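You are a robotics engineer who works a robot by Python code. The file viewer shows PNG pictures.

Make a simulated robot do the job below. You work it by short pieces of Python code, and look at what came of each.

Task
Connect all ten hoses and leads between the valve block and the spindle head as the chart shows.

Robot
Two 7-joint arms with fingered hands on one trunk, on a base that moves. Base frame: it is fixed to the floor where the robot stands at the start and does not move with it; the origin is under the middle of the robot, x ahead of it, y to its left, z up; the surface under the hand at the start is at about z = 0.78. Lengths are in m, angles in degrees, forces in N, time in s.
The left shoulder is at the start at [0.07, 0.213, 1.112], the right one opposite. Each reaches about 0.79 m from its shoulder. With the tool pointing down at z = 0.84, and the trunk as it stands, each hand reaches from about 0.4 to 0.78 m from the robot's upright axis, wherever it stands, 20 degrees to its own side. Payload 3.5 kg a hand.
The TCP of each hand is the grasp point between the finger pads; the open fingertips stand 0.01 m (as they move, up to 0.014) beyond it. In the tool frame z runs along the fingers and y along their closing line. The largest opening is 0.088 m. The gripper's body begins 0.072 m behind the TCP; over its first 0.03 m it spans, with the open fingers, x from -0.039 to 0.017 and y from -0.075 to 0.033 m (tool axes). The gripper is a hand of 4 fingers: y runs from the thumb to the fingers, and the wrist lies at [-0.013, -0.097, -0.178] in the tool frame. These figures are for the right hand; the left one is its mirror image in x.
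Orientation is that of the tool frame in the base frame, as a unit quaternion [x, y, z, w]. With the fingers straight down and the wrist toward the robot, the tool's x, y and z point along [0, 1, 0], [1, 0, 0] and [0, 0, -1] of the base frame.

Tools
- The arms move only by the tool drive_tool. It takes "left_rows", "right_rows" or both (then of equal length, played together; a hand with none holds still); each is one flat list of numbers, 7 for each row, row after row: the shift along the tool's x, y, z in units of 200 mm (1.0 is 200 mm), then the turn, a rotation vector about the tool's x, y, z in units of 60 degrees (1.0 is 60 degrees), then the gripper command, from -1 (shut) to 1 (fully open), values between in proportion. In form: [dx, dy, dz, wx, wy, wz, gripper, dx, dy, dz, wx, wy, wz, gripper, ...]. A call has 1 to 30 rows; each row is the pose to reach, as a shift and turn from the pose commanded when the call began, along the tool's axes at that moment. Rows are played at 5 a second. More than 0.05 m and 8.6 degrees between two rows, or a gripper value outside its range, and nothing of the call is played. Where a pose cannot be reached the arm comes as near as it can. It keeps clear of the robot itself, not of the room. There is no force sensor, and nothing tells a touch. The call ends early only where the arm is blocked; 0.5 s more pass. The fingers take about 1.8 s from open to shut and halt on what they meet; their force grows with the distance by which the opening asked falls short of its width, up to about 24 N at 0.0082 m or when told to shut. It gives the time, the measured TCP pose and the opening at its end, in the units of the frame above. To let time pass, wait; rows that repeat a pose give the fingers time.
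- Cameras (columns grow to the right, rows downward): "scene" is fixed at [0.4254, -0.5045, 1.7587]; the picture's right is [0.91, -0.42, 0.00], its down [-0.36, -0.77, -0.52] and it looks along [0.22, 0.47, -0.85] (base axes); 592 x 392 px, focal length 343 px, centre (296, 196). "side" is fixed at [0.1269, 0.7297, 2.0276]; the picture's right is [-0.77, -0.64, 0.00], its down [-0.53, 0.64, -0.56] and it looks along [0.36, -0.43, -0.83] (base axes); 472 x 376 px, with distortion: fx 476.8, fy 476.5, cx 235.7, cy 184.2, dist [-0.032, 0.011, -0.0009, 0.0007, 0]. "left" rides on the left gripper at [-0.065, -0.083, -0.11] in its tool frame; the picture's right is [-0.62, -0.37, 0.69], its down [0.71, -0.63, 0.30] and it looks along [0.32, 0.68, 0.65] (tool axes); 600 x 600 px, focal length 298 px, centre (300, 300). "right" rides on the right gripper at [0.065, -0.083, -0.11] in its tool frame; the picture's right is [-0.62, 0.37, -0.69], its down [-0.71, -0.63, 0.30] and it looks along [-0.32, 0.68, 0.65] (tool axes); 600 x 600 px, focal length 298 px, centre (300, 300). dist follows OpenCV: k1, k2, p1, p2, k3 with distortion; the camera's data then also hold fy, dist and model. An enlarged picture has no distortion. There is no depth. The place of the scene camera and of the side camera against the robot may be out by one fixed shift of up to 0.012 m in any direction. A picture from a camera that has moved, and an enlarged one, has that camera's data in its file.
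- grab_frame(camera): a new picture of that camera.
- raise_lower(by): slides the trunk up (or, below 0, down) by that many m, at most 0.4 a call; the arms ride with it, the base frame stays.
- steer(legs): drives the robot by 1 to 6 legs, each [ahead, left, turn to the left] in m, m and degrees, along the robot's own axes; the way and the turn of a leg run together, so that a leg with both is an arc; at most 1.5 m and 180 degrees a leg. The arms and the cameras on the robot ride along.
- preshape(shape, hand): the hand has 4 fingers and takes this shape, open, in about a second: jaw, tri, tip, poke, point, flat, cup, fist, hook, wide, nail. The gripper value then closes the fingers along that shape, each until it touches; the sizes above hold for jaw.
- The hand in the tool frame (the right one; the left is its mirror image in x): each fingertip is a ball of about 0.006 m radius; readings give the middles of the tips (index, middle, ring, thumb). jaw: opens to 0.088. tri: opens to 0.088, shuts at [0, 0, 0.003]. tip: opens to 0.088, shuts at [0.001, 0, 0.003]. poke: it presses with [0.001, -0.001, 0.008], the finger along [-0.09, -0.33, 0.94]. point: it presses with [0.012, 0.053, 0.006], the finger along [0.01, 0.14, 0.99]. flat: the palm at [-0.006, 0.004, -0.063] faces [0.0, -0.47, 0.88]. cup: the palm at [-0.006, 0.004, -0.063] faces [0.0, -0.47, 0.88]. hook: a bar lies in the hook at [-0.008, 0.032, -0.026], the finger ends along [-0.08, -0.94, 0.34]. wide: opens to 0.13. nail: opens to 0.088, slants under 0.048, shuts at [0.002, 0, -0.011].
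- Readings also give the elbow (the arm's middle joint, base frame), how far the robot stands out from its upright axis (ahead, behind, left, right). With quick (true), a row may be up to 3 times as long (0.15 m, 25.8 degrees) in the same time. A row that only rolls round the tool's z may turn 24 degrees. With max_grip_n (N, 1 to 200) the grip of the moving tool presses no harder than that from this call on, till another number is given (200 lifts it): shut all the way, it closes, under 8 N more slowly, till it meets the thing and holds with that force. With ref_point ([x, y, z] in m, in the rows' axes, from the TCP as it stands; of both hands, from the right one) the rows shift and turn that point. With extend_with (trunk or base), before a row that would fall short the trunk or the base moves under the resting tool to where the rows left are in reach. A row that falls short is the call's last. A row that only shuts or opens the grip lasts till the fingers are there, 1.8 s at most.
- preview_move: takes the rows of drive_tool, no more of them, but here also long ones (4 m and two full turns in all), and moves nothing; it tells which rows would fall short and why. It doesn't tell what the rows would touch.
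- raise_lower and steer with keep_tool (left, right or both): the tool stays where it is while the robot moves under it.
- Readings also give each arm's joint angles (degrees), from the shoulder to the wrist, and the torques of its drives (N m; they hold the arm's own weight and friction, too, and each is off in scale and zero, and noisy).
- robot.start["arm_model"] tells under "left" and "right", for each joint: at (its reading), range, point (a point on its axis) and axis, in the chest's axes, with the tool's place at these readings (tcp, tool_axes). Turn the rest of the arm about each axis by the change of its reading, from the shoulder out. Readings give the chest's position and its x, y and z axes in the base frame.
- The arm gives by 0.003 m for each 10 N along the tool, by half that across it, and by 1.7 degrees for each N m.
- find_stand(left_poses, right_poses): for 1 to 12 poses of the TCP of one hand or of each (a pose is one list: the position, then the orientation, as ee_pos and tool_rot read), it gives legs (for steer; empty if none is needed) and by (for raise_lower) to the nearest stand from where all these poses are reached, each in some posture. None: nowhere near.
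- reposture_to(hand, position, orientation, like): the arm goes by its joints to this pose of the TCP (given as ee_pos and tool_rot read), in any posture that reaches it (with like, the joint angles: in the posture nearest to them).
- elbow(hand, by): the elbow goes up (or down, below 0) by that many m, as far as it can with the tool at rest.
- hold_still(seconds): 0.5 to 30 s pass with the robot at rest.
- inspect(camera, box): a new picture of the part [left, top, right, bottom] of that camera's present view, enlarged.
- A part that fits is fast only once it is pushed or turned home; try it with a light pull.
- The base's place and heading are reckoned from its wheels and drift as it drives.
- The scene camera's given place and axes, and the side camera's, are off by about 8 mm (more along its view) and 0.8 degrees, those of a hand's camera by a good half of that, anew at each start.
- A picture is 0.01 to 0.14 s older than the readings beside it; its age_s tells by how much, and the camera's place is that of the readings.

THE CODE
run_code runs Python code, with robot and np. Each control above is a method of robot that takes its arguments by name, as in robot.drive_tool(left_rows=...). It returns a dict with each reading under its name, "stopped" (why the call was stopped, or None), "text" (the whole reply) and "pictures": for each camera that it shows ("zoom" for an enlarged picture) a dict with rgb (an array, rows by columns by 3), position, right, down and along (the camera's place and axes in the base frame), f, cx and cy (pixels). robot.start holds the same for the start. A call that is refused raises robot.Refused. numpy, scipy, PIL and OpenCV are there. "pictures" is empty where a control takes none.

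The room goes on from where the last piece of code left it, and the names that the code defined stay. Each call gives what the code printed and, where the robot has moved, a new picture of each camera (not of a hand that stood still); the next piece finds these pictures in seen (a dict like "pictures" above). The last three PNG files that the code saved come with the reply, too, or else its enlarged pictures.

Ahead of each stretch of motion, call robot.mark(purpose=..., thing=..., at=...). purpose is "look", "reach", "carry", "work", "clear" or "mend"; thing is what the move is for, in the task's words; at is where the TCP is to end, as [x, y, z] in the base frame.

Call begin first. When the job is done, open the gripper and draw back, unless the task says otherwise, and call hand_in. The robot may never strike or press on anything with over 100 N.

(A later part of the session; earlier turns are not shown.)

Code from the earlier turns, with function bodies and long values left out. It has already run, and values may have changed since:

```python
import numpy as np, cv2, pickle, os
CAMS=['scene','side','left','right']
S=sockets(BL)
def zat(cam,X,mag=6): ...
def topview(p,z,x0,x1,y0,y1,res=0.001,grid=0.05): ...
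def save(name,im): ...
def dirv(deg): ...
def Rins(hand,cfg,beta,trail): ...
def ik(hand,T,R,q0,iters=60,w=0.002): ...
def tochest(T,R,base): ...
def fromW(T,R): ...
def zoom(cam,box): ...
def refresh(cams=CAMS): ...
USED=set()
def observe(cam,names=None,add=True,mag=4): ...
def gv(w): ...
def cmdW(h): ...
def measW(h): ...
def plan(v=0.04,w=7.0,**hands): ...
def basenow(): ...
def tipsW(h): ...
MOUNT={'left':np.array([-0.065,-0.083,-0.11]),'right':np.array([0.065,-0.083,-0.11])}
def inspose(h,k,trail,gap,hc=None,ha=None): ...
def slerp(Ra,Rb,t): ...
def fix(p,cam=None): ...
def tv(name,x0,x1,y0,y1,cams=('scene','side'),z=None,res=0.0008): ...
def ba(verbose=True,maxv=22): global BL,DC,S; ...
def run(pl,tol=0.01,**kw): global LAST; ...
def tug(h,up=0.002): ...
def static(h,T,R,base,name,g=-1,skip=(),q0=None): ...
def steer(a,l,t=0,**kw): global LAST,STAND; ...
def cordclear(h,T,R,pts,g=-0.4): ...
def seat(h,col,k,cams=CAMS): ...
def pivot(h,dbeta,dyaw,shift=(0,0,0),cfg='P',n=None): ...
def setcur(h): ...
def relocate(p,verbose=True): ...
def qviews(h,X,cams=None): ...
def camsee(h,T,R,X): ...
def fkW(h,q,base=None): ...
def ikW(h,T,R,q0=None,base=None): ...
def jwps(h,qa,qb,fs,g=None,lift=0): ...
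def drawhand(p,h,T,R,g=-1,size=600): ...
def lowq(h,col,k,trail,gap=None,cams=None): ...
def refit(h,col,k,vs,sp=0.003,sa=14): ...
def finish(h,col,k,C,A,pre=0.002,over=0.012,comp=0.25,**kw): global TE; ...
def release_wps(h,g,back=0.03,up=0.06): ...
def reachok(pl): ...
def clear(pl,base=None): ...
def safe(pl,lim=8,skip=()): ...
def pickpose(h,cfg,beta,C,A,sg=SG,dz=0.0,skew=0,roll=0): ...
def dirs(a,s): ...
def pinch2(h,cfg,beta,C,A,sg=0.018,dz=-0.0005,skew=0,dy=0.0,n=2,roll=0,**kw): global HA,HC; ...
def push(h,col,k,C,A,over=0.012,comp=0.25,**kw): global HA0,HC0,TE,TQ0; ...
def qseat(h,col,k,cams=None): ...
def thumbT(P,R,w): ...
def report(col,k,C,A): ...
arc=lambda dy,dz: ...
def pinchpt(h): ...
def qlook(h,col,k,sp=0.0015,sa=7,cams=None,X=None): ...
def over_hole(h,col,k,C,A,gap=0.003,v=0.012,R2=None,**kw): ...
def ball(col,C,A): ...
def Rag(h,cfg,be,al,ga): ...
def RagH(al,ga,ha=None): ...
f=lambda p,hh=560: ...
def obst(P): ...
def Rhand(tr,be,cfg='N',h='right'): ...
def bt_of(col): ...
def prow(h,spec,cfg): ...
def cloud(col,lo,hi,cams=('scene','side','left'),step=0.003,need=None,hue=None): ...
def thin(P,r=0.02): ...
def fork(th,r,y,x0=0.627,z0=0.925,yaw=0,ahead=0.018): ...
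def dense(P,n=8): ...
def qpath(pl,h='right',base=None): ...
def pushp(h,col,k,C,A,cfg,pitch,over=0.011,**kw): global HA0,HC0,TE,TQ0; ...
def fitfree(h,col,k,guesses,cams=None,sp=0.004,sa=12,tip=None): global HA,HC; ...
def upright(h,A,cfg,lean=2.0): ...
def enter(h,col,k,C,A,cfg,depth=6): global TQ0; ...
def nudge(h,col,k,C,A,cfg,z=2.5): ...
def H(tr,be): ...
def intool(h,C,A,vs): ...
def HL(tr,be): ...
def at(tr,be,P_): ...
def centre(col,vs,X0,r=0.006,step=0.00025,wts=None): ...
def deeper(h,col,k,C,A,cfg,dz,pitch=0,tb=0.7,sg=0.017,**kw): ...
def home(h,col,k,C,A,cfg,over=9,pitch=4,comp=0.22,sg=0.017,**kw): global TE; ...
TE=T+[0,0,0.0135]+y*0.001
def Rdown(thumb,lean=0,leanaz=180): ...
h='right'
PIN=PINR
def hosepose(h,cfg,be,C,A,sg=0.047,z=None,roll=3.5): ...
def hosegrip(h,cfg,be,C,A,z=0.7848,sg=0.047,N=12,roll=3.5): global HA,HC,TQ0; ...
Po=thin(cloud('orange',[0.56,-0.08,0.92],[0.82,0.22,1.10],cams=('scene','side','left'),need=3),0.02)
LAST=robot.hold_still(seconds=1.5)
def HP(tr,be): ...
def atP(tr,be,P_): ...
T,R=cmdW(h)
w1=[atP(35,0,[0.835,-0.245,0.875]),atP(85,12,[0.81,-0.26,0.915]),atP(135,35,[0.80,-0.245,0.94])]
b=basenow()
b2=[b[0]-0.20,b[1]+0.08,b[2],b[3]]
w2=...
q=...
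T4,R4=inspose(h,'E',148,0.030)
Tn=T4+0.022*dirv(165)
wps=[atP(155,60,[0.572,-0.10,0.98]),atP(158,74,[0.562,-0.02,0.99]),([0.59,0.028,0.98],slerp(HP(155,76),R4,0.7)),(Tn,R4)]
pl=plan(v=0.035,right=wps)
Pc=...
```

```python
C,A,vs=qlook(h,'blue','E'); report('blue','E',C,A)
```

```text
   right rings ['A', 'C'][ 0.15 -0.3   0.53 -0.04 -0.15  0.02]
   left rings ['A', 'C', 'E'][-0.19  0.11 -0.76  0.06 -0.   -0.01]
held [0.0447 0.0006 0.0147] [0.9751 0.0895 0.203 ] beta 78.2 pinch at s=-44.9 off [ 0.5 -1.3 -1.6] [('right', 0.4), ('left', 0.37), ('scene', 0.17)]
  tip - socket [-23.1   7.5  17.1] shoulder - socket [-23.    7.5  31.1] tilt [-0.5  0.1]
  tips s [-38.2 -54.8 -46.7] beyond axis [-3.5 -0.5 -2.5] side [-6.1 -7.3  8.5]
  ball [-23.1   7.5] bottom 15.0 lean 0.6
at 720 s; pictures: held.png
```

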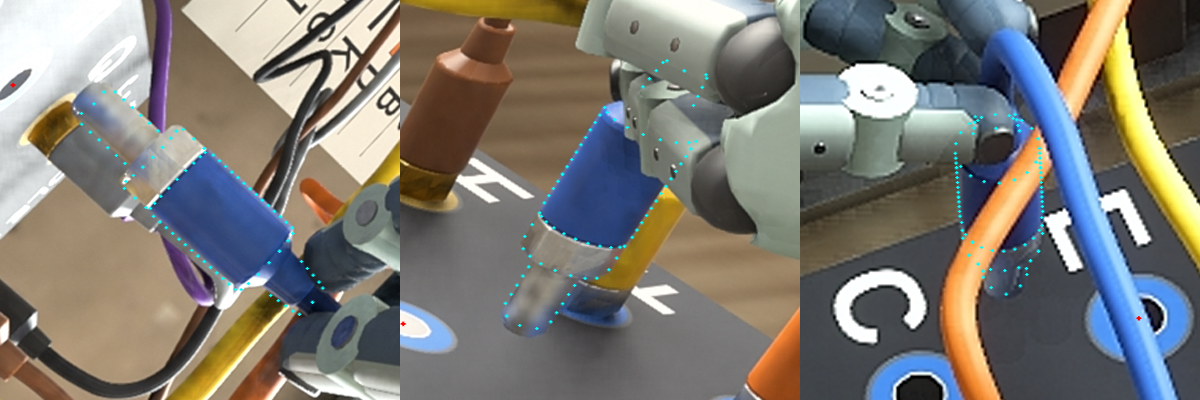

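```python
robot.mark(purpose='carry',thing='blue hose plug to socket E',at=[float(x) for x in cmdW(h)[0]+[0.023,-0.0075,-0.012]])
print(over_hole(h,'blue','E',C,A,gap=0.003))
C,A,vs=qlook(h,'blue','E'); report('blue','E',C,A)
```

```text
right 4 rows; margin (19, 0) err 0.0000 end q [121.   4.  44. 108.  46.  59. -82.] {'spindle': (18.5, 'cam', 3)}
right t=721.0 at [0.6421 0.0286 0.9626] off [-1.2  1.4  0.8] 0.2 deg open 0.0 q [129. -10.  32. 109.  45.  53. -63.] cz 1.1055
True
   right rings ['A', 'C'][ 0.88  0.48  0.57 -0.14 -0.06 -0.01]
   left rings ['A', 'C', 'E'][-0.2   0.12 -0.74  0.06 -0.    0.  ]
held [ 0.0454 -0.0002  0.0126] [0.979  0.0886 0.1838] beta 79.4 pinch at s=-45.1 off [ 0.1 -0.5 -0.3] [('right', 0.36), ('left', 0.36), ('scene', 0.17)]
  tip - socket [-2.6  0.6  5. ] shoulder - socket [-2.2  0.4 19. ] tilt [-1.5  0.6]
  tips s [-37.3 -54.  -45.9] beyond axis [-3.2 -0.6 -2.4] side [-7.  -8.2  7.6]
  ball [-2.5  0.5] bottom 2.9 lean 1.7
at 721 s; pictures: scene, right, side, held.png
```

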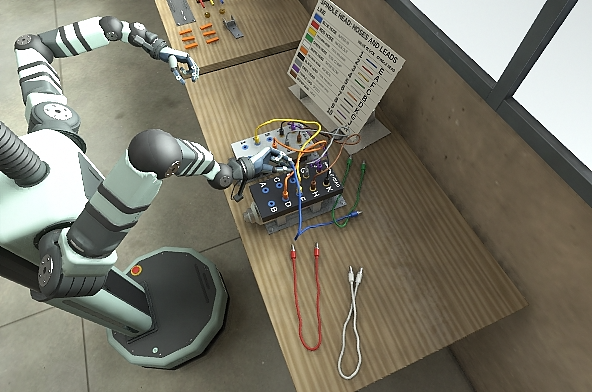

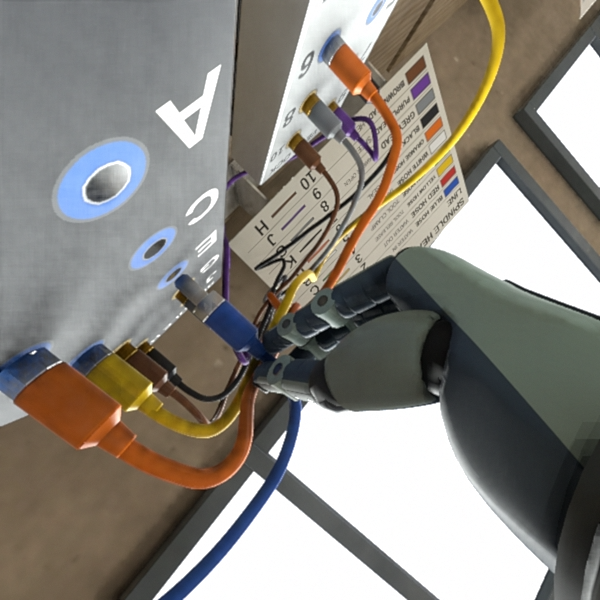

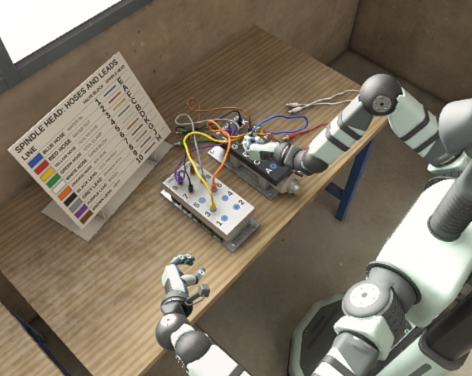

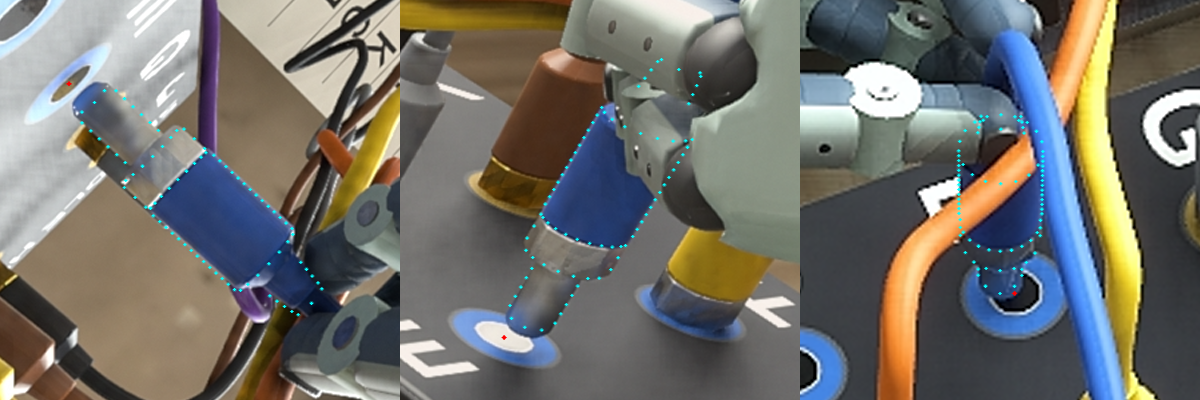

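```python
nudge(h,'blue','E',C,A,'P')
C,A,vs=qlook(h,'blue','E'); report('blue','E',C,A)
b=(ball('blue',C,A)-S['E'])*1000
if np.linalg.norm(b[:2])<1.2:
    enter(h,'blue','E',C,A,'P',6)
    C,A,vs=qlook(h,'blue','E'); report('blue','E',C,A)
```

```text
right t=721.8 at [0.6444 0.0267 0.9614] off [-1.5  0.1 -0.1] 0.2 deg open 0.0 q [129. -10.  31. 108.  43.  53. -64.] cz 1.1055
   right rings ['A', 'C', 'E'][ 1.39 -0.97  0.31 -0.11 -0.03  0.01]
   left rings ['A', 'C', 'E'][-0.2   0.12 -0.73  0.06 -0.    0.01]
held [ 0.0453 -0.0003  0.0134] [0.9797 0.0863 0.1808] beta 79.5 pinch at s=-45.1 off [ 0.3 -0.5 -1.3] [('right', 0.38), ('left', 0.37), ('scene', 0.16)]
  tip - socket [ 0.5 -0.5  4.5] shoulder - socket [ 1.  -0.6 18.5] tilt [-1.8  0.6]
  tips s [-36.6 -53.2 -45.1] beyond axis [-3.6 -1.  -2.8] side [-5.7 -6.8  8.9]
  ball [ 0.6 -0.5] bottom 2.4 lean 1.9
right t=723.1 at [0.6448 0.0271 0.9541] off [-0.5 -0.   1.1] 0.2 deg open 0.0 q [128. -10.  31. 108.  44.  54. -63.] cz 1.1056
force [ 2.5 -0.1  1.8]
   right rings []
   left rings ['C', 'E'][ 0.03  0.09 -0.14  0.02  0.04  0.04]
held [ 0.0436 -0.0006  0.0136] [0.9754 0.083  0.2041] beta 78.2 pinch at s=-43.5 off [ 0.2 -0.5 -0.7] [('right', 0.26), ('left', 0.43), ('scene', 0.18)]
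  tip - socket [ 0.6 -0.6 -2.3] shoulder - socket [ 0.8 -0.5 11.7] tilt [-0.7 -0.2]
  tips s [-36.2 -52.8 -44.6] beyond axis [-2.4  0.6 -1.4] side [-6.2 -7.2  8.4]
  ball [ 0.6 -0.6] bottom -4.4 lean 0.7
at 723 s; pictures: scene, right, side, held.png
```

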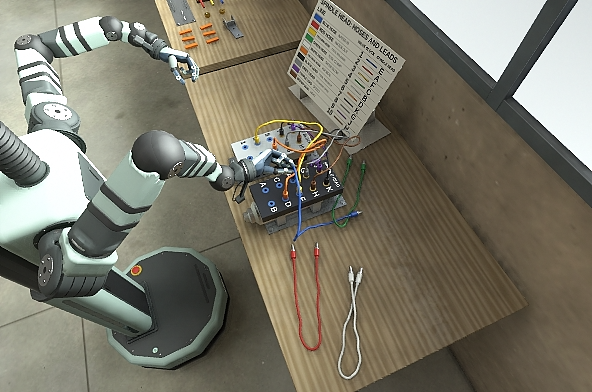

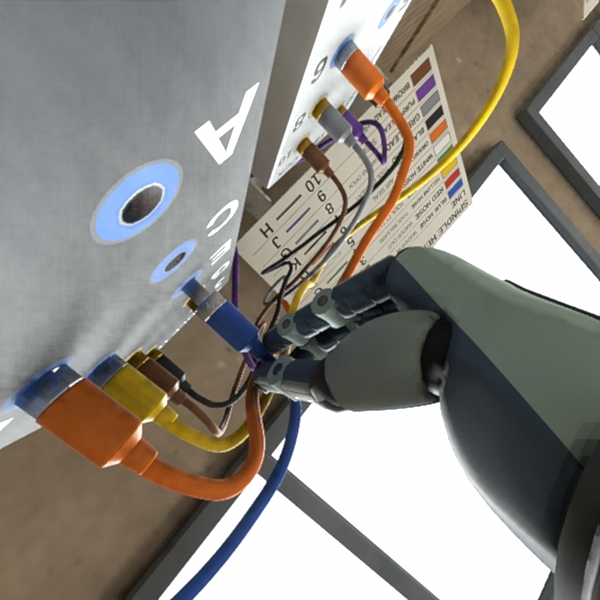

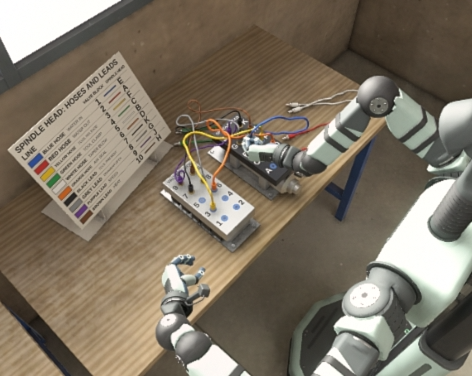

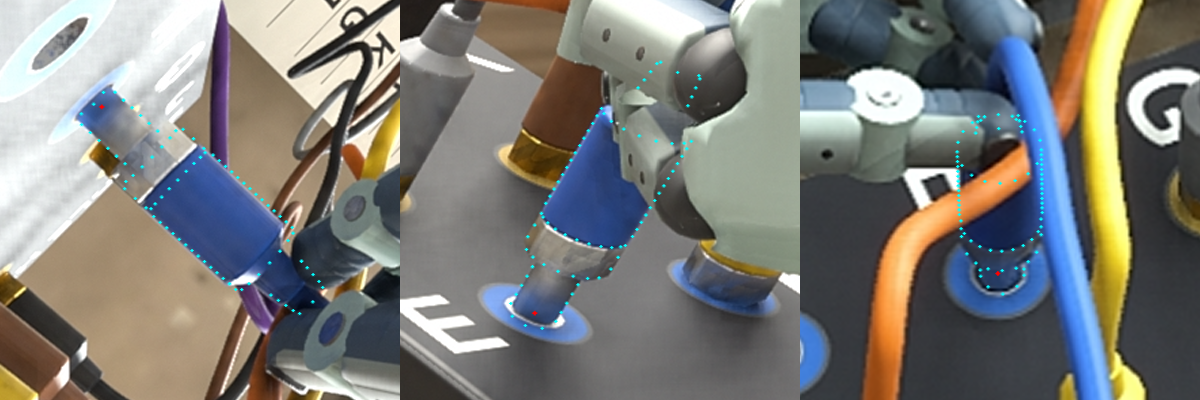

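```python
T,R=cmdW(h); print('cam',T+R@MOUNT[h], 'hand slope',np.degrees(np.arcsin(-R[2,2])))
pl=prow(h,[(0,0,-8,-2)],'P'); T2,R2,_=pl[h][0]; print(T2+R2@MOUNT[h]); print(clear(pl))
deeper(h,'blue','E',C,A,'P',8,pitch=2,tb=0,sg=0.045)
C,A,vs=qlook(h,'blue','E'); report('blue','E',C,A)
```

```text
cam [0.4969 0.0152 0.9208] hand slope 12.233615643623297
[0.4959 0.0162 0.9171]
{'right': [{'table': (113.43329609001695, 'cam'), 'valve': (110.4365283522005, 'imcp'), 'spindle': (9.342375956956916, 'cam'), 'chart': (262.86466056848764, 'itip'), 'p9': (191.09717993702387, 'mpip'), 'pJ': (72.75764809975493, 'itip'), 'pD': (35.93758245046825, 'tmcp'), 'p10': (152.01714238302176, 'mpip'), 'pK': (92.26597761561833, 'ttip'), 'pH': (57.07610111250539, 'ttip'), 'p8': (129.90590092577423, 'ipip'), 'p6': (116.78594271851547, 'ipip'), 'p7': (173.66857996680108, 'ipip'), 'pG': (30.104967939901954, 'itip'), 'p3': (152.21996636483124, 'imcp'), 'pF': (38.97950688478983, 'ttip'), 'nose': (34.821447017861445, 'cam')}]}
right t=724.6 at [0.6424 0.0272 0.9493] off [-1.6 -0.3  4.2] 0.4 deg open 0.0 q [128. -10.  31. 108.  42.  53. -64.] cz 1.1057
force [6.1 0.8 3.3]
   right rings ['A', 'C'][ 1.69 -0.74  0.01 -0.06 -0.03  0.01]
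   left rings ['C', 'E'][ 0.06  0.08 -0.03  0.02  0.05  0.06]
held [ 0.0404 -0.0004  0.0151] [0.9654 0.106  0.2381] beta 76.1 pinch at s=-40.8 off [ 0.3 -0.  -1.4] [('right', 0.35), ('left', 0.37), ('scene', 0.16)]
  tip - socket [ 0.2  0.1 -7.6] shoulder - socket [ 0.2 -0.1  6.4] tilt [0.  0.9]
  tips s [-36.5 -53.  -45.3] beyond axis [-4.1 -0.7 -2.8] side [-5.7 -7.2  8.7]
  ball [0.2 0.1] bottom -9.7 lean 0.9
at 725 s; pictures: scene, right, side, held.png
```

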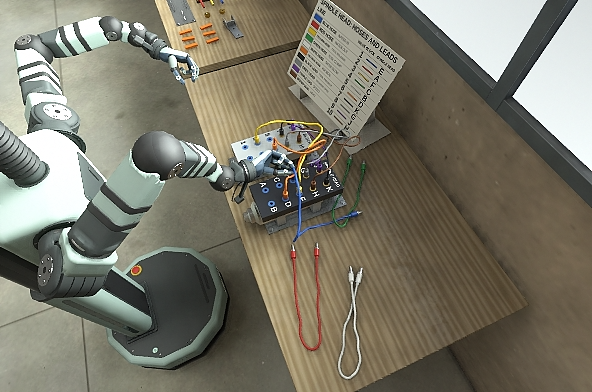

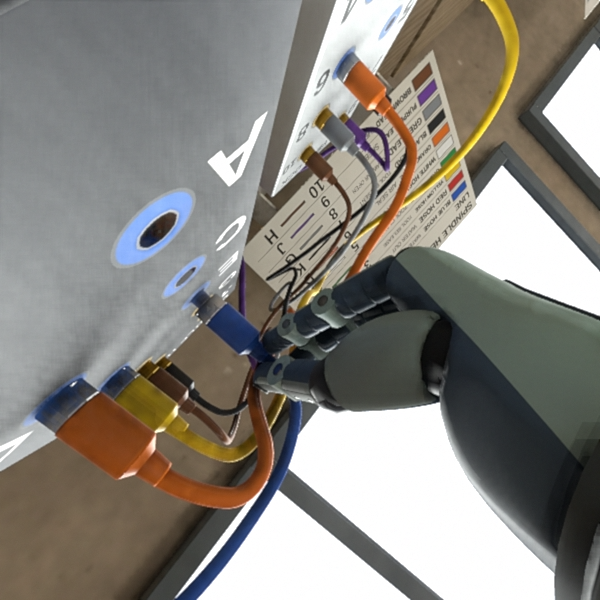

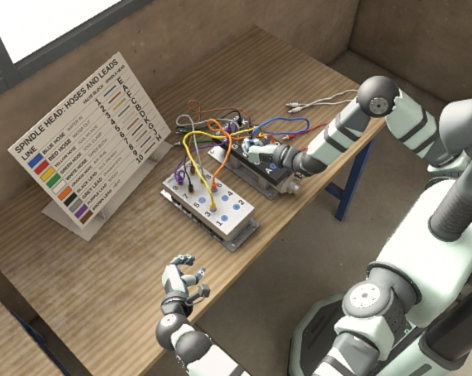

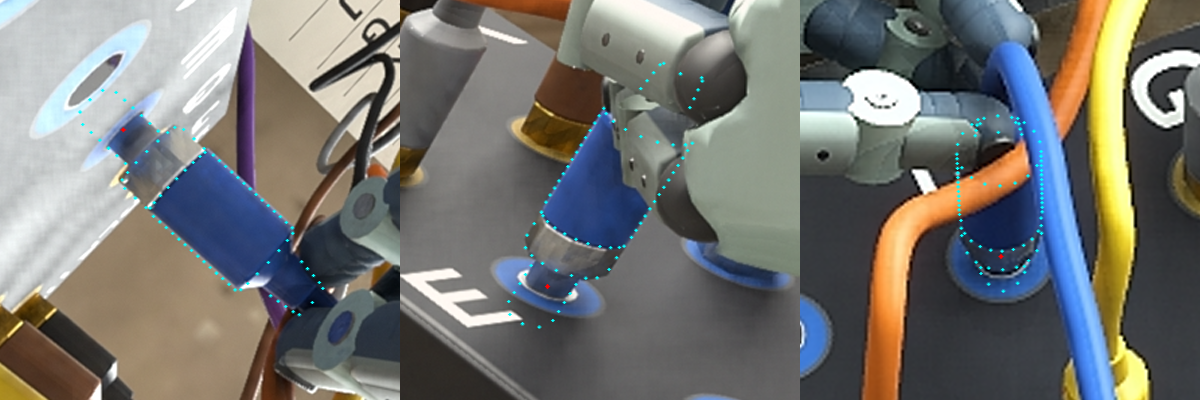

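```python
home(h,'blue','E',C,A,'P',over=7,pitch=3,comp=0.05,sg=0.035,max_grip_n=16)
C,A,vs=qseat(h,'blue','E')
```

```text
right t=725.9 at [0.6427 0.0284 0.9405] off [-0.9  0.7  8.1] 1.0 deg open 0.0 q [127.  -9.  30. 107.  39.  51. -65.] cz 1.1058
force [ 4.9  0.1 11.4]
   right rings []
   left rings ['A', 'C', 'E'][-0.13  0.03  0.13  0.09 -0.05  0.1 ]
seat blue E gap 0.5 xy [0.1 0.2] top leans [ 0.2 -0.6] [('right', 0.19), ('left', 0.28), ('scene', 0.22)]
at 727 s; pictures: scene, right, side, seat.png
```

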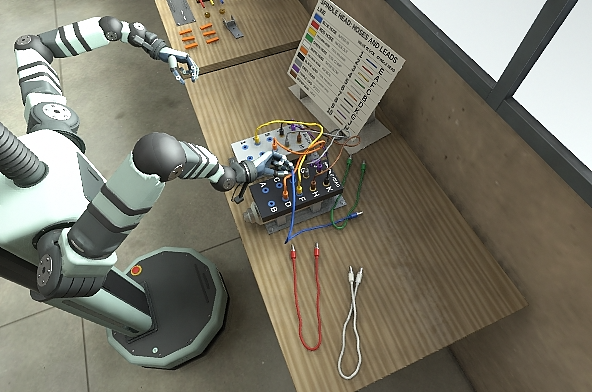

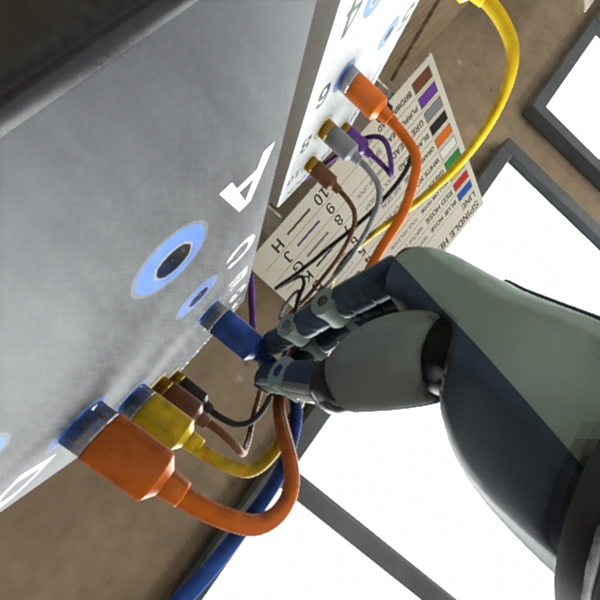

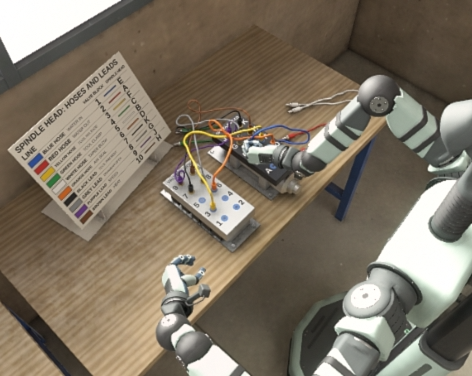

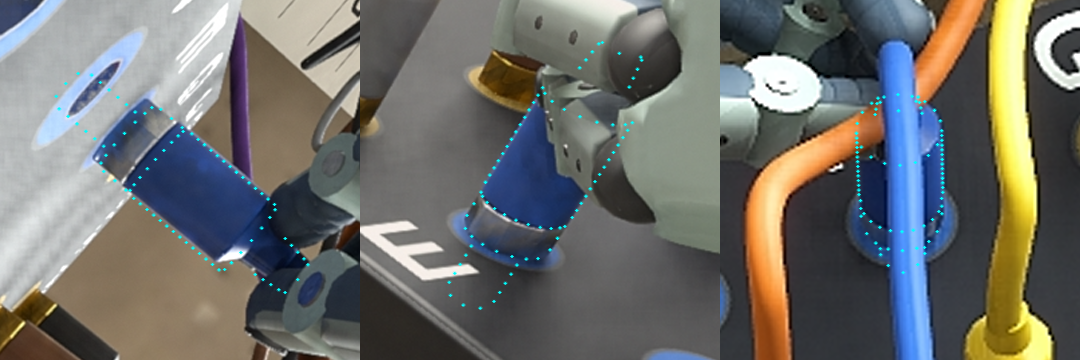

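```python
robot.mark(purpose='work',thing='light pull on blue hose plug in E',at=[float(x) for x in TE+[0,0,0.002]])
tug(h,0.003)
C,A,vs=qseat(h,'blue','E')
tv('tv',0.42,1.02,-0.56,0.30)
```

```text
right t=727.6 at [0.6429 0.0273 0.9452] off [-0.9 -0.7 -0.2] 0.3 deg open 0.0 q [129.  -9.  30. 108.  38.  50. -65.] cz 1.1057
force on hand [-0.1 -1.2 -1.8]
   right rings ['A', 'C'][ 1.62 -0.16  0.33 -0.1  -0.06  0.01]
   left rings ['A', 'C', 'E'][ 0.08  0.12 -0.23  0.03  0.1   0.07]
seat blue E gap 0.4 xy [0.2 0. ] top leans [ 0.3 -0.4] [('right', 0.34), ('left', 0.33), ('scene', 0.22)]
at 728 s; pictures: scene, right, side, seat.png
```

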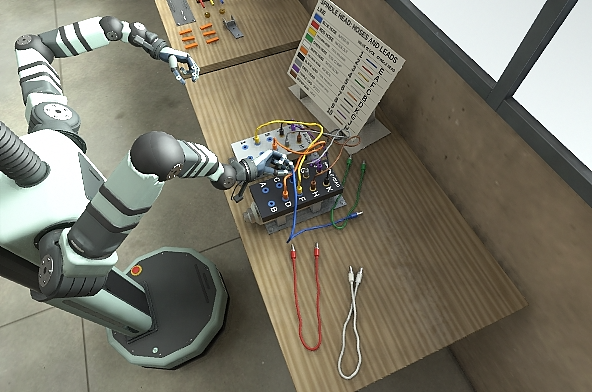

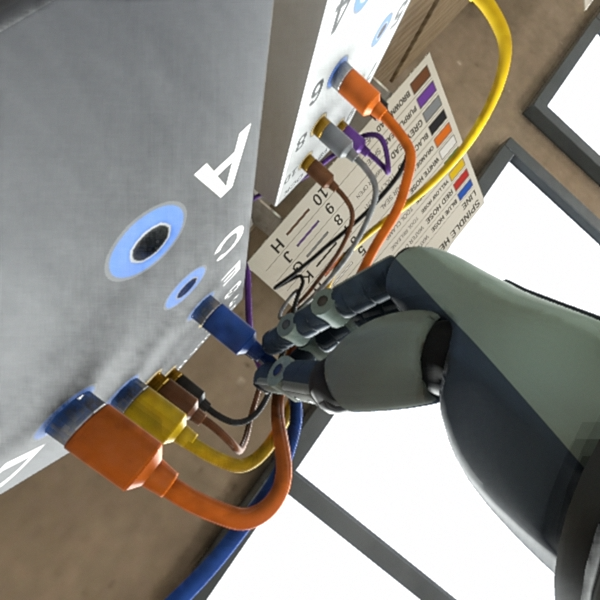

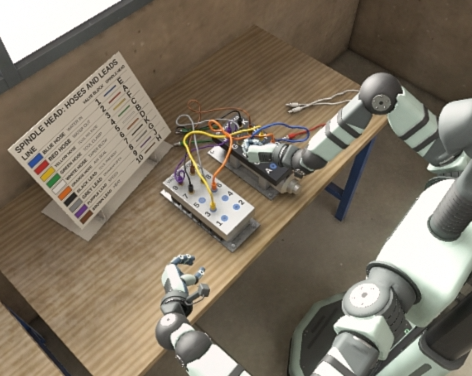

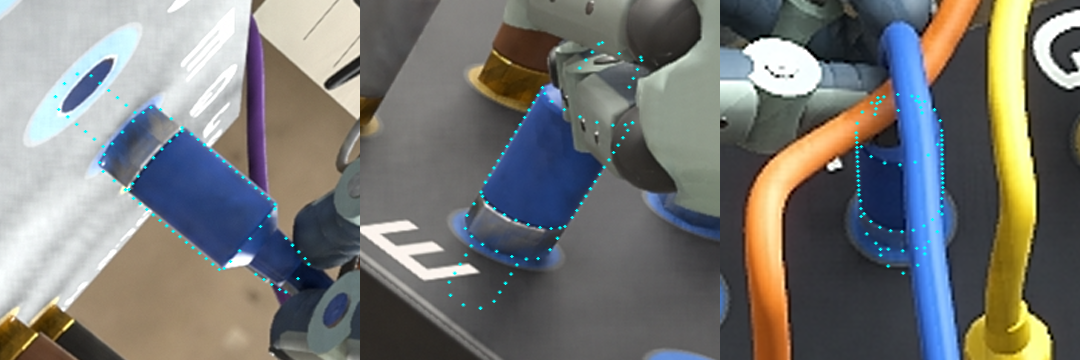

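```python
USED.add('E')
tv('tvA',0.52,1.02,-0.35,0.20,res=0.0007)
p=zoom('scene',[270,130,390,260]); save('z1',p['rgb'])
```

```text
at 728 s; pictures: tvA.png, z1.png
```

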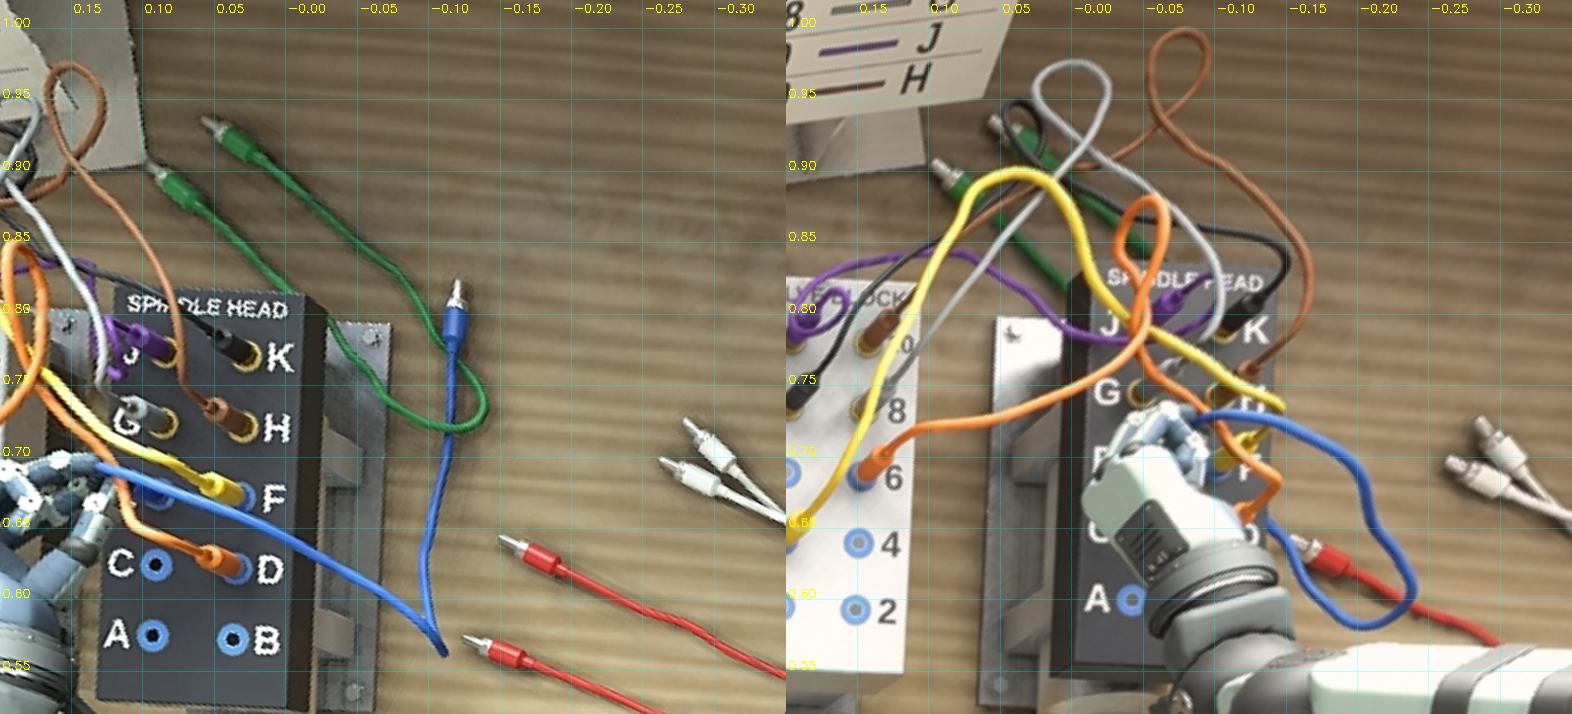

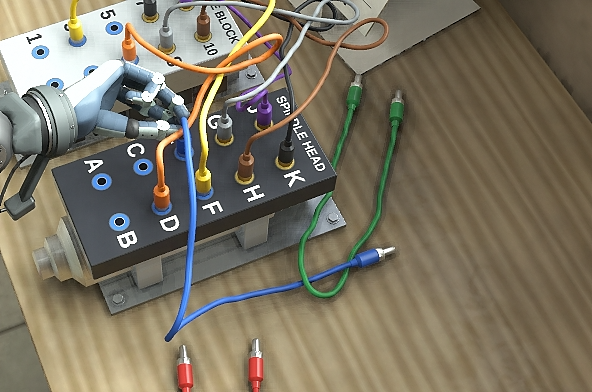

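```python
print(basenow())
```

```text
[0.032600000000000004, 0.0982, 0.3, 1.1057]
at 728 s; pictures: none, as the robot has not moved
```

```python
tv('tvA',0.66,0.86,-0.20,-0.04,cams=('scene',),res=0.0003)
for ta in (225,250,270):
    static(h,[0.733,-0.135,0.792],Rdown(ta),[0.23,0.02,0,1.106],'U %d'%ta,g=gv(0.02))
    static(h,[0.89,-0.22,0.84],Rdown(ta),[0.23,0.02,0,1.106],'mid %d'%ta)
    static(h,[0.88,-0.42,0.795],Rdown(ta),[0.23,0.02,0,1.106],'end %d'%ta)
Tl,Rl=cmdW('left'); static('left',Tl+[0.2,-0.08,0],Rl,[0.23,0.02,0,1.106],'left',q0=np.array(LAST['left_joint angles']))
```

```text
(cam, names=None, add=True, mag=4)
U 225                  [116  34  26 107   4   5 -69] e 0.000 m 37 {}
mid 225                [106  26  28  57   0 -34 -67] e 0.000 m 49 {}
end 225                [ 77  32  45   6  -1 -67 -86] e 0.023 m 4 {}
U 250                  [115  31  23  97  -3 -18 -88] e 0.000 m 47 {}
mid 250                [ 92  20  34  27  -5 -65 -85] e 0.000 m 25 {}
end 250                [  75   31   46    2   -1  -82 -105] e 0.064 m 0 {}
U 270                  [ 112   26   21   87   -8  -35 -100] e 0.000 m 49 {}
mid 270                [  84   14   38    6    0  -86 -104] e 0.024 m 4 {}
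end 270                [  86   37   35   25    0  -78 -121] e 0.085 m 23 {}
left                   [ 76  96 112 105  40 -37 -40] e 0.000 m 35 {}
at 728 s; pictures: tvA.png
```

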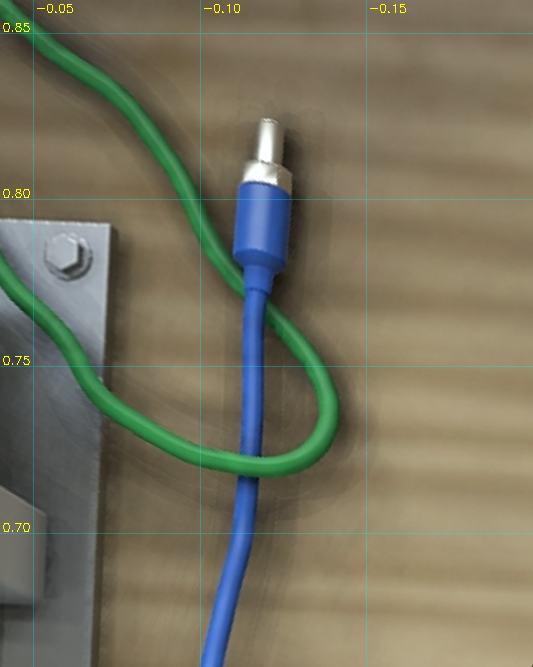

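```python
B=[0.23,-0.02,0,1.106]
for ta,ln in ((260,0),(260,15),(245,0)):
    static(h,[0.738,-0.138,0.792],Rdown(ta,ln),B,'U %d %d'%(ta,ln),g=gv(0.02))
for ta,ln in ((250,25),(240,25),(230,25),(250,35)):
    static(h,[0.89,-0.22,0.84],Rdown(ta,ln),B,'mid %d %d'%(ta,ln))
    static(h,[0.87,-0.40,0.795],Rdown(ta,ln),B,'end %d %d'%(ta,ln))
refresh(CAMS)
Pb=cloud('blue',[0.50,-0.2,0.80],[0.72,0.06,1.05],cams=('scene','side'),step=0.003)
print(len(Pb)); print(np.round(thin(Pb),3))
```

```text
U 260 0                [112  25  26  91  -4 -24 -91] e 0.000 m 48 {}
U 260 15               [ 114   28   23  103   -9   -5 -102] e 0.000 m 41 {}
U 245 0                [113  28  27  98  -1 -11 -81] e 0.000 m 46 {}
mid 250 25             [107  29  25  70 -16 -20 -96] e 0.000 m 52 {}
end 250 25             [  89   43   32   42  -27  -44 -102] e 0.000 m 40 {}
mid 240 25             [108  31  26  75 -15 -10 -91] e 0.000 m 54 {}
end 240 25             [ 92  45  29  50 -28 -34 -96] e 0.000 m 48 {}
mid 230 25             [109  33  27  80 -13  -1 -85] e 0.000 m 56 {}
end 230 25             [ 95  47  26  57 -27 -24 -91] e 0.000 m 55 {}
mid 250 35             [ 107   32   23   77  -22   -8 -104] e 0.000 m 55 {}
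end 250 35             [  89   47   30   49  -35  -34 -107] e 0.000 m 47 {}
2326
[[ 0.537 -0.05   1.017]
 [ 0.541 -0.077  0.988]
 [ 0.539  0.042  1.046]
 [ 0.545 -0.024  0.976]
 [ 0.547 -0.052  0.945]
 [ 0.547 -0.045  1.01 ]
 [ 0.552 -0.146  0.876]
 [ 0.558  0.026  0.896]
 [ 0.562 -0.148  0.901]
 [ 0.564 -0.133  0.858]
 [ 0.554 -0.021  0.971]
 [ 0.557 -0.049  0.938]
 [ 0.572 -0.139  0.908]
 [ 0.567 -0.     0.855]
 [ 0.565  0.026  0.885]
 [ 0.578 -0.121  0.855]
 [ 0.583 -0.145  0.896]
 [ 0.58  -0.042  1.003]
 [ 0.583 -0.122  0.918]
 [ 0.582 -0.07   0.969]
 [ 0.578  0.058  1.025]
 [ 0.592 -0.123  0.843]
 [ 0.581 -0.018  0.958]
 [ 0.593 -0.106  0.927]
 [ 0.59  -0.103  0.866]
 [ 0.589 -0.046  0.925]
 [ 0.586  0.022  1.048]
 [ 0.587  0.049  1.004]
 [ 0.6   -0.14   0.89 ]
 [ 0.599 -0.088  0.876]
 [ 0.602 -0.092  0.939]
 [ 0.608 -0.119  0.839]
 [ 0.61  -0.078  0.952]
 [ 0.608 -0.073  0.885]
 [ 0.618 -0.138  0.881]
 [ 0.617 -0.064  0.961]
 [ 0.614  0.05   1.023]
 [ 0.62  -0.034  0.977]
 [ 0.627 -0.116  0.829]
 [ 0.623 -0.048  0.964]
 [ 0.617  0.057  1.014]
 [ 0.632 -0.062  0.946]
 [ 0.631 -0.02   0.972]
 [ 0.636 -0.139  0.875]
 [ 0.632 -0.033  0.961]
 [ 0.636 -0.023  0.898]
 [ 0.638 -0.115  0.82 ]
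 [ 0.64  -0.001  0.965]
 [ 0.639 -0.056  0.937]
 [ 0.642  0.014  0.964]
 [ 0.646  0.015  0.949]
 [ 0.644 -0.03   0.885]
 [ 0.654 -0.139  0.867]
 [ 0.65   0.012  0.936]
 [ 0.67  -0.138  0.854]
 [ 0.686 -0.134  0.84 ]
 [ 0.7   -0.129  0.825]
 [ 0.715 -0.123  0.808]]
at 728 s; pictures: 2341_zoom.png, 2342_zoom.png
```

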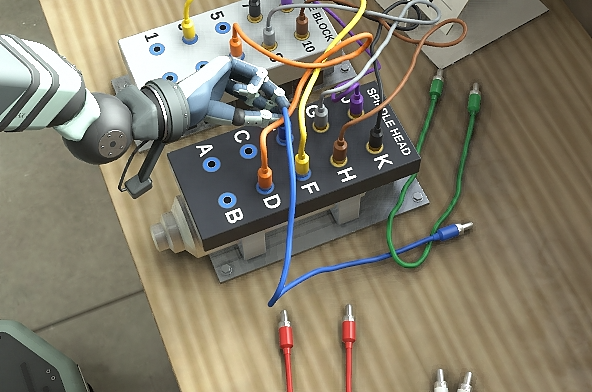

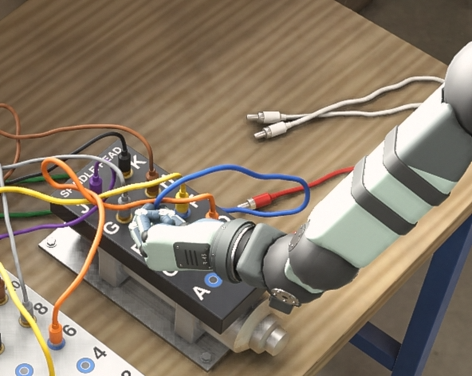

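```python
g=gv(0.018); T,R=cmdW(h); Rg=Rdown(258,8)
w=release_wps(h,g,back=0.03,up=0.05)
wps=[(T-R[:,2]*0.002,R,g,0.02)]+w[:1]+[(w[1][0],slerp(R,Rg,0.12),g),([0.57,0.01,1.035],slerp(R,Rg,0.6),g),([0.54,-0.02,1.035],Rg,g)]
pl=plan(right=wps)
if safe(pl):
    robot.mark(purpose='clear',thing='blue hose plug in E',at=[0.54,-0.02,1.035]); run(pl)
```

```text
right 14 rows; margin (20, 0) err 0.0000 end q [131.  42.  62. 100.  41. -33. -95.] {'spindle': (16.3, 'cam', 0), 'pE': (-0.4, 'ttip', 0), 'pG': (31.9, 'itip', 0)}
right t=732.1 at [ 0.5389 -0.0186  1.0351] off [-1.1  1.4  0.1] 0.3 deg open 0.0187 q [144.  36.  39. 103.  19. -36. -85.] cz 1.1053
at 732 s; pictures: scene, right, side
```

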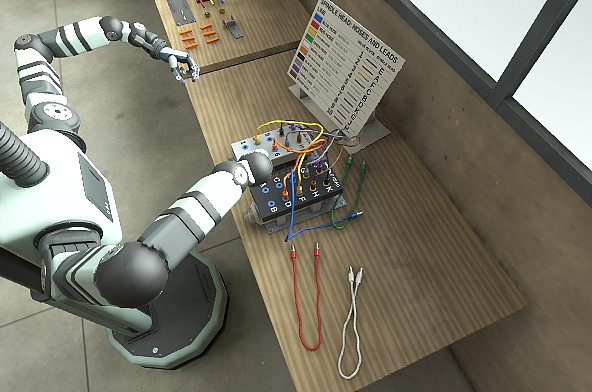

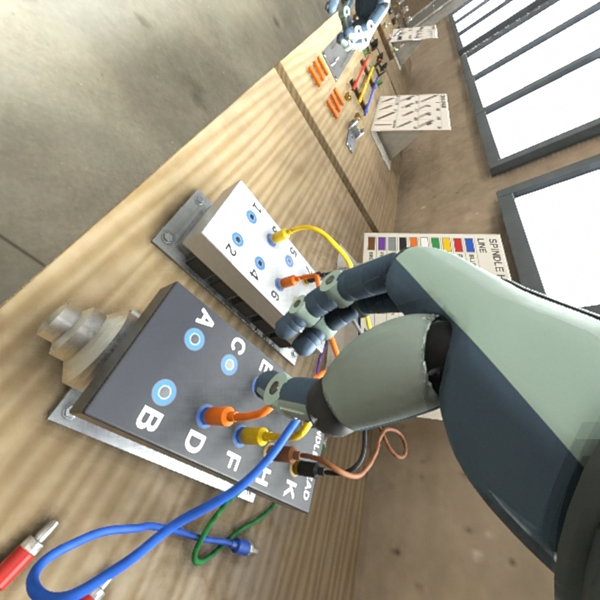

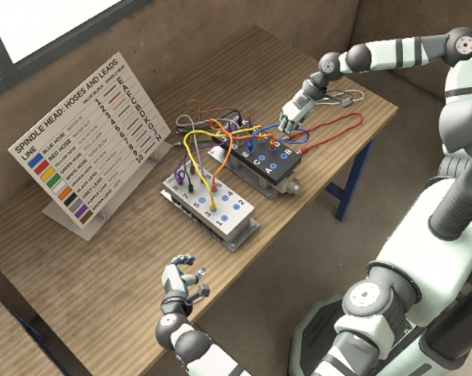

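```python
robot.mark(purpose='reach',thing='green hose bend',at=[0.738,-0.138,0.792])
steer(0.198,-0.122)
for c in ('right','left'): observe(c)
ba()
print(basenow(),cmdW(h)[0])
```

```text
None [0.2349, -0.0232, 0.3]
right 1(0.3,-0.1) 2(0.5,-0.2) 4(0.5,0.0) A(1.2,-0.3)
left 2(-0.4,0.2) 4(-0.4,0.3) 5(-0.5,0.4)
ba: rms 0.18 valve shift [0. 0. 0.] z 0.8601111219397178 odo [-0.31  0.94 -0.42] left [0.6 1.9 2.1]| right [ 1.5 -2.1  3.6] last [ 0.   -0.15  0.21  0.03 -0.05 -0.06]
[0.2303, -0.0218, 0.3, 1.106] [ 0.7368 -0.1391  1.0344]
at 734 s; pictures: scene, right, left, side, 2352_zoom.png, 2353_zoom.png, 2354_zoom.png
```

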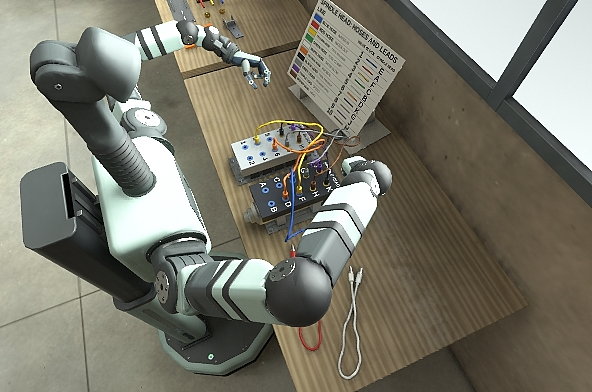

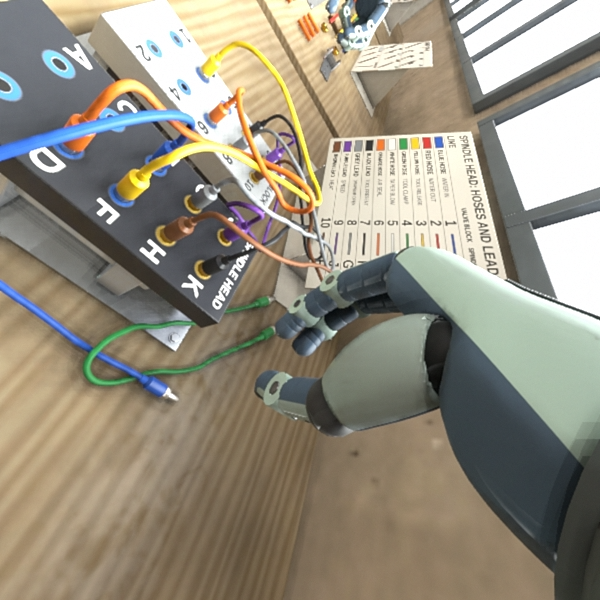

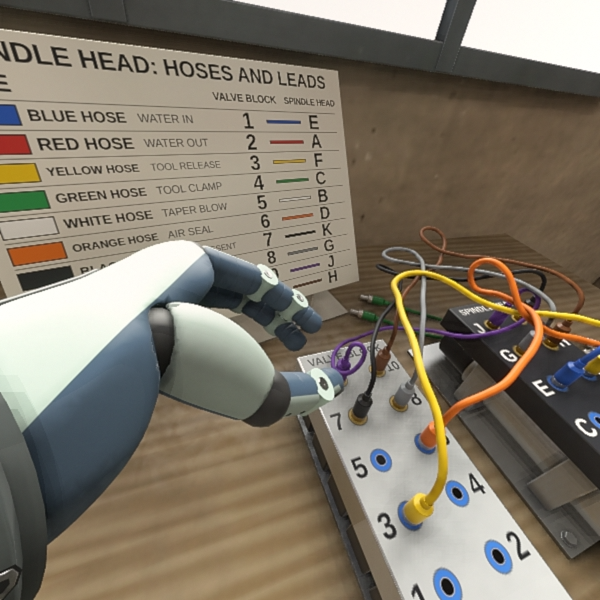

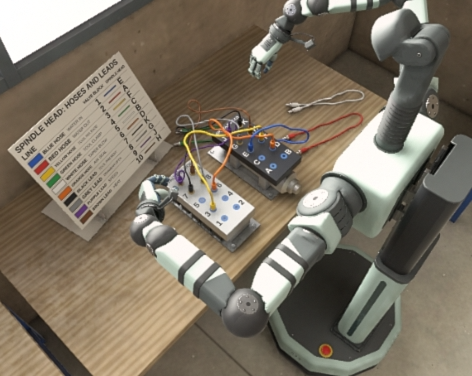

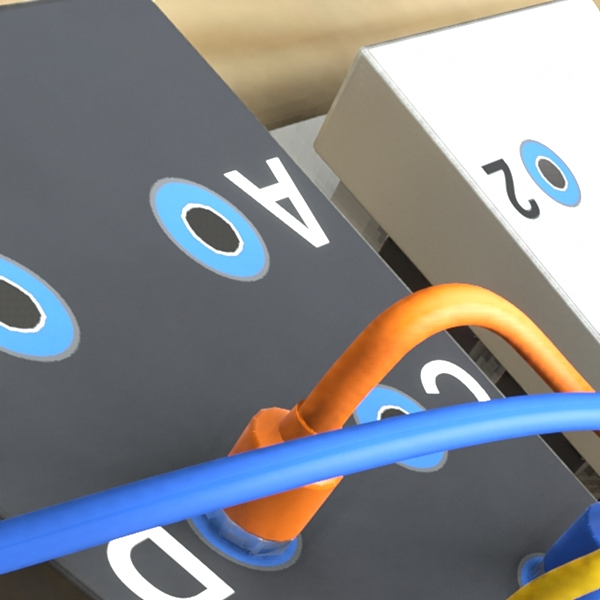

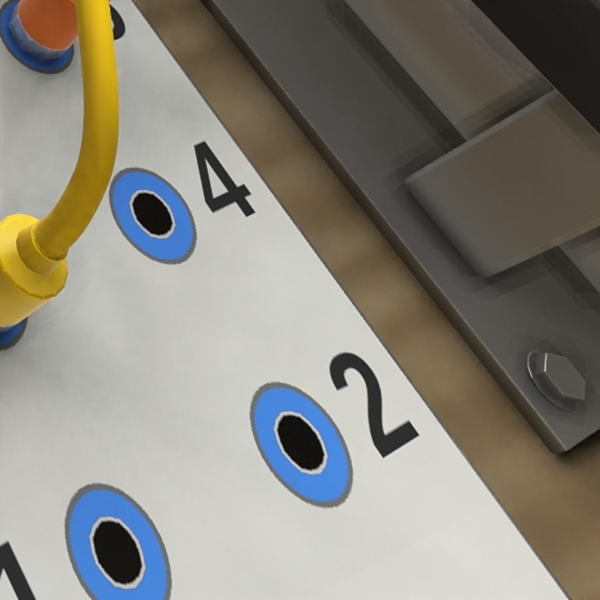

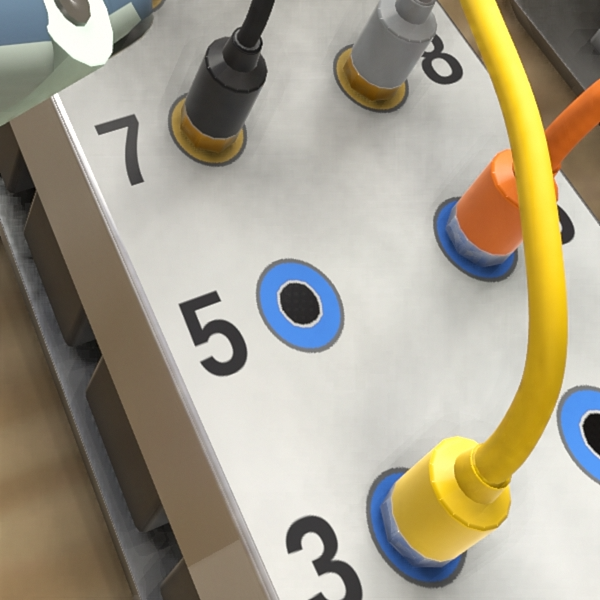

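```python
C3,A3,vs=qseat('left','yellow','3',cams=('left','right','side'))
Rg=Rdown(262,5)
pl=plan(right=[([0.737,-0.1395,0.822],Rg,gv(0.016))])
if safe(pl): run(pl)
refresh(['right'])
X=np.array([0.738,-0.132,0.786]); p=fix(zat('right',X,3)); 
im=topview(p,0.785,0.69,0.79,-0.18,-0.08,0.0002); save('t',np.hstack([cv2.resize(p['rgb'],(500,500)),cv2.resize(im,(500,500))]))
Tm,Rm=measW(h); print(Tm+np.array(LAST[h+'_fingertips'])@Rm.T)
```

```text
left rings ['1', '2', '4', '5'][ 0.06 -0.03 -0.03 -0.01 -0.02 -0.01]
   right rings ['1', '4'][ 0.02 -0.01  0.01  0.    0.   -0.01]
seat yellow 3 gap 1.0 xy [0.1 0. ] top leans [-0.6  1.6] [('left', 0.22), ('right', 0.4), ('side', 0.2)]
right 7 rows; margin (28, 0) err 0.0000 end q [ 114.   33.   36.   97.    9.  -21. -101.] {'table': (33.3, 'itip', 6)}
right t=736.8 at [ 0.7381 -0.1395  0.8231] off [ 1.1 -0.   1.1] 0.3 deg open 0.0164 q [116.  32.  33.  99.   5. -20. -98.] cz 1.1056
[[ 0.7336 -0.125   0.8191]
 [ 0.7471 -0.1265  0.8207]
 [ 0.7538 -0.1487  0.8702]
 [ 0.7366 -0.1544  0.8204]]
at 737 s; pictures: scene, right, side, seat.png, t.png
```

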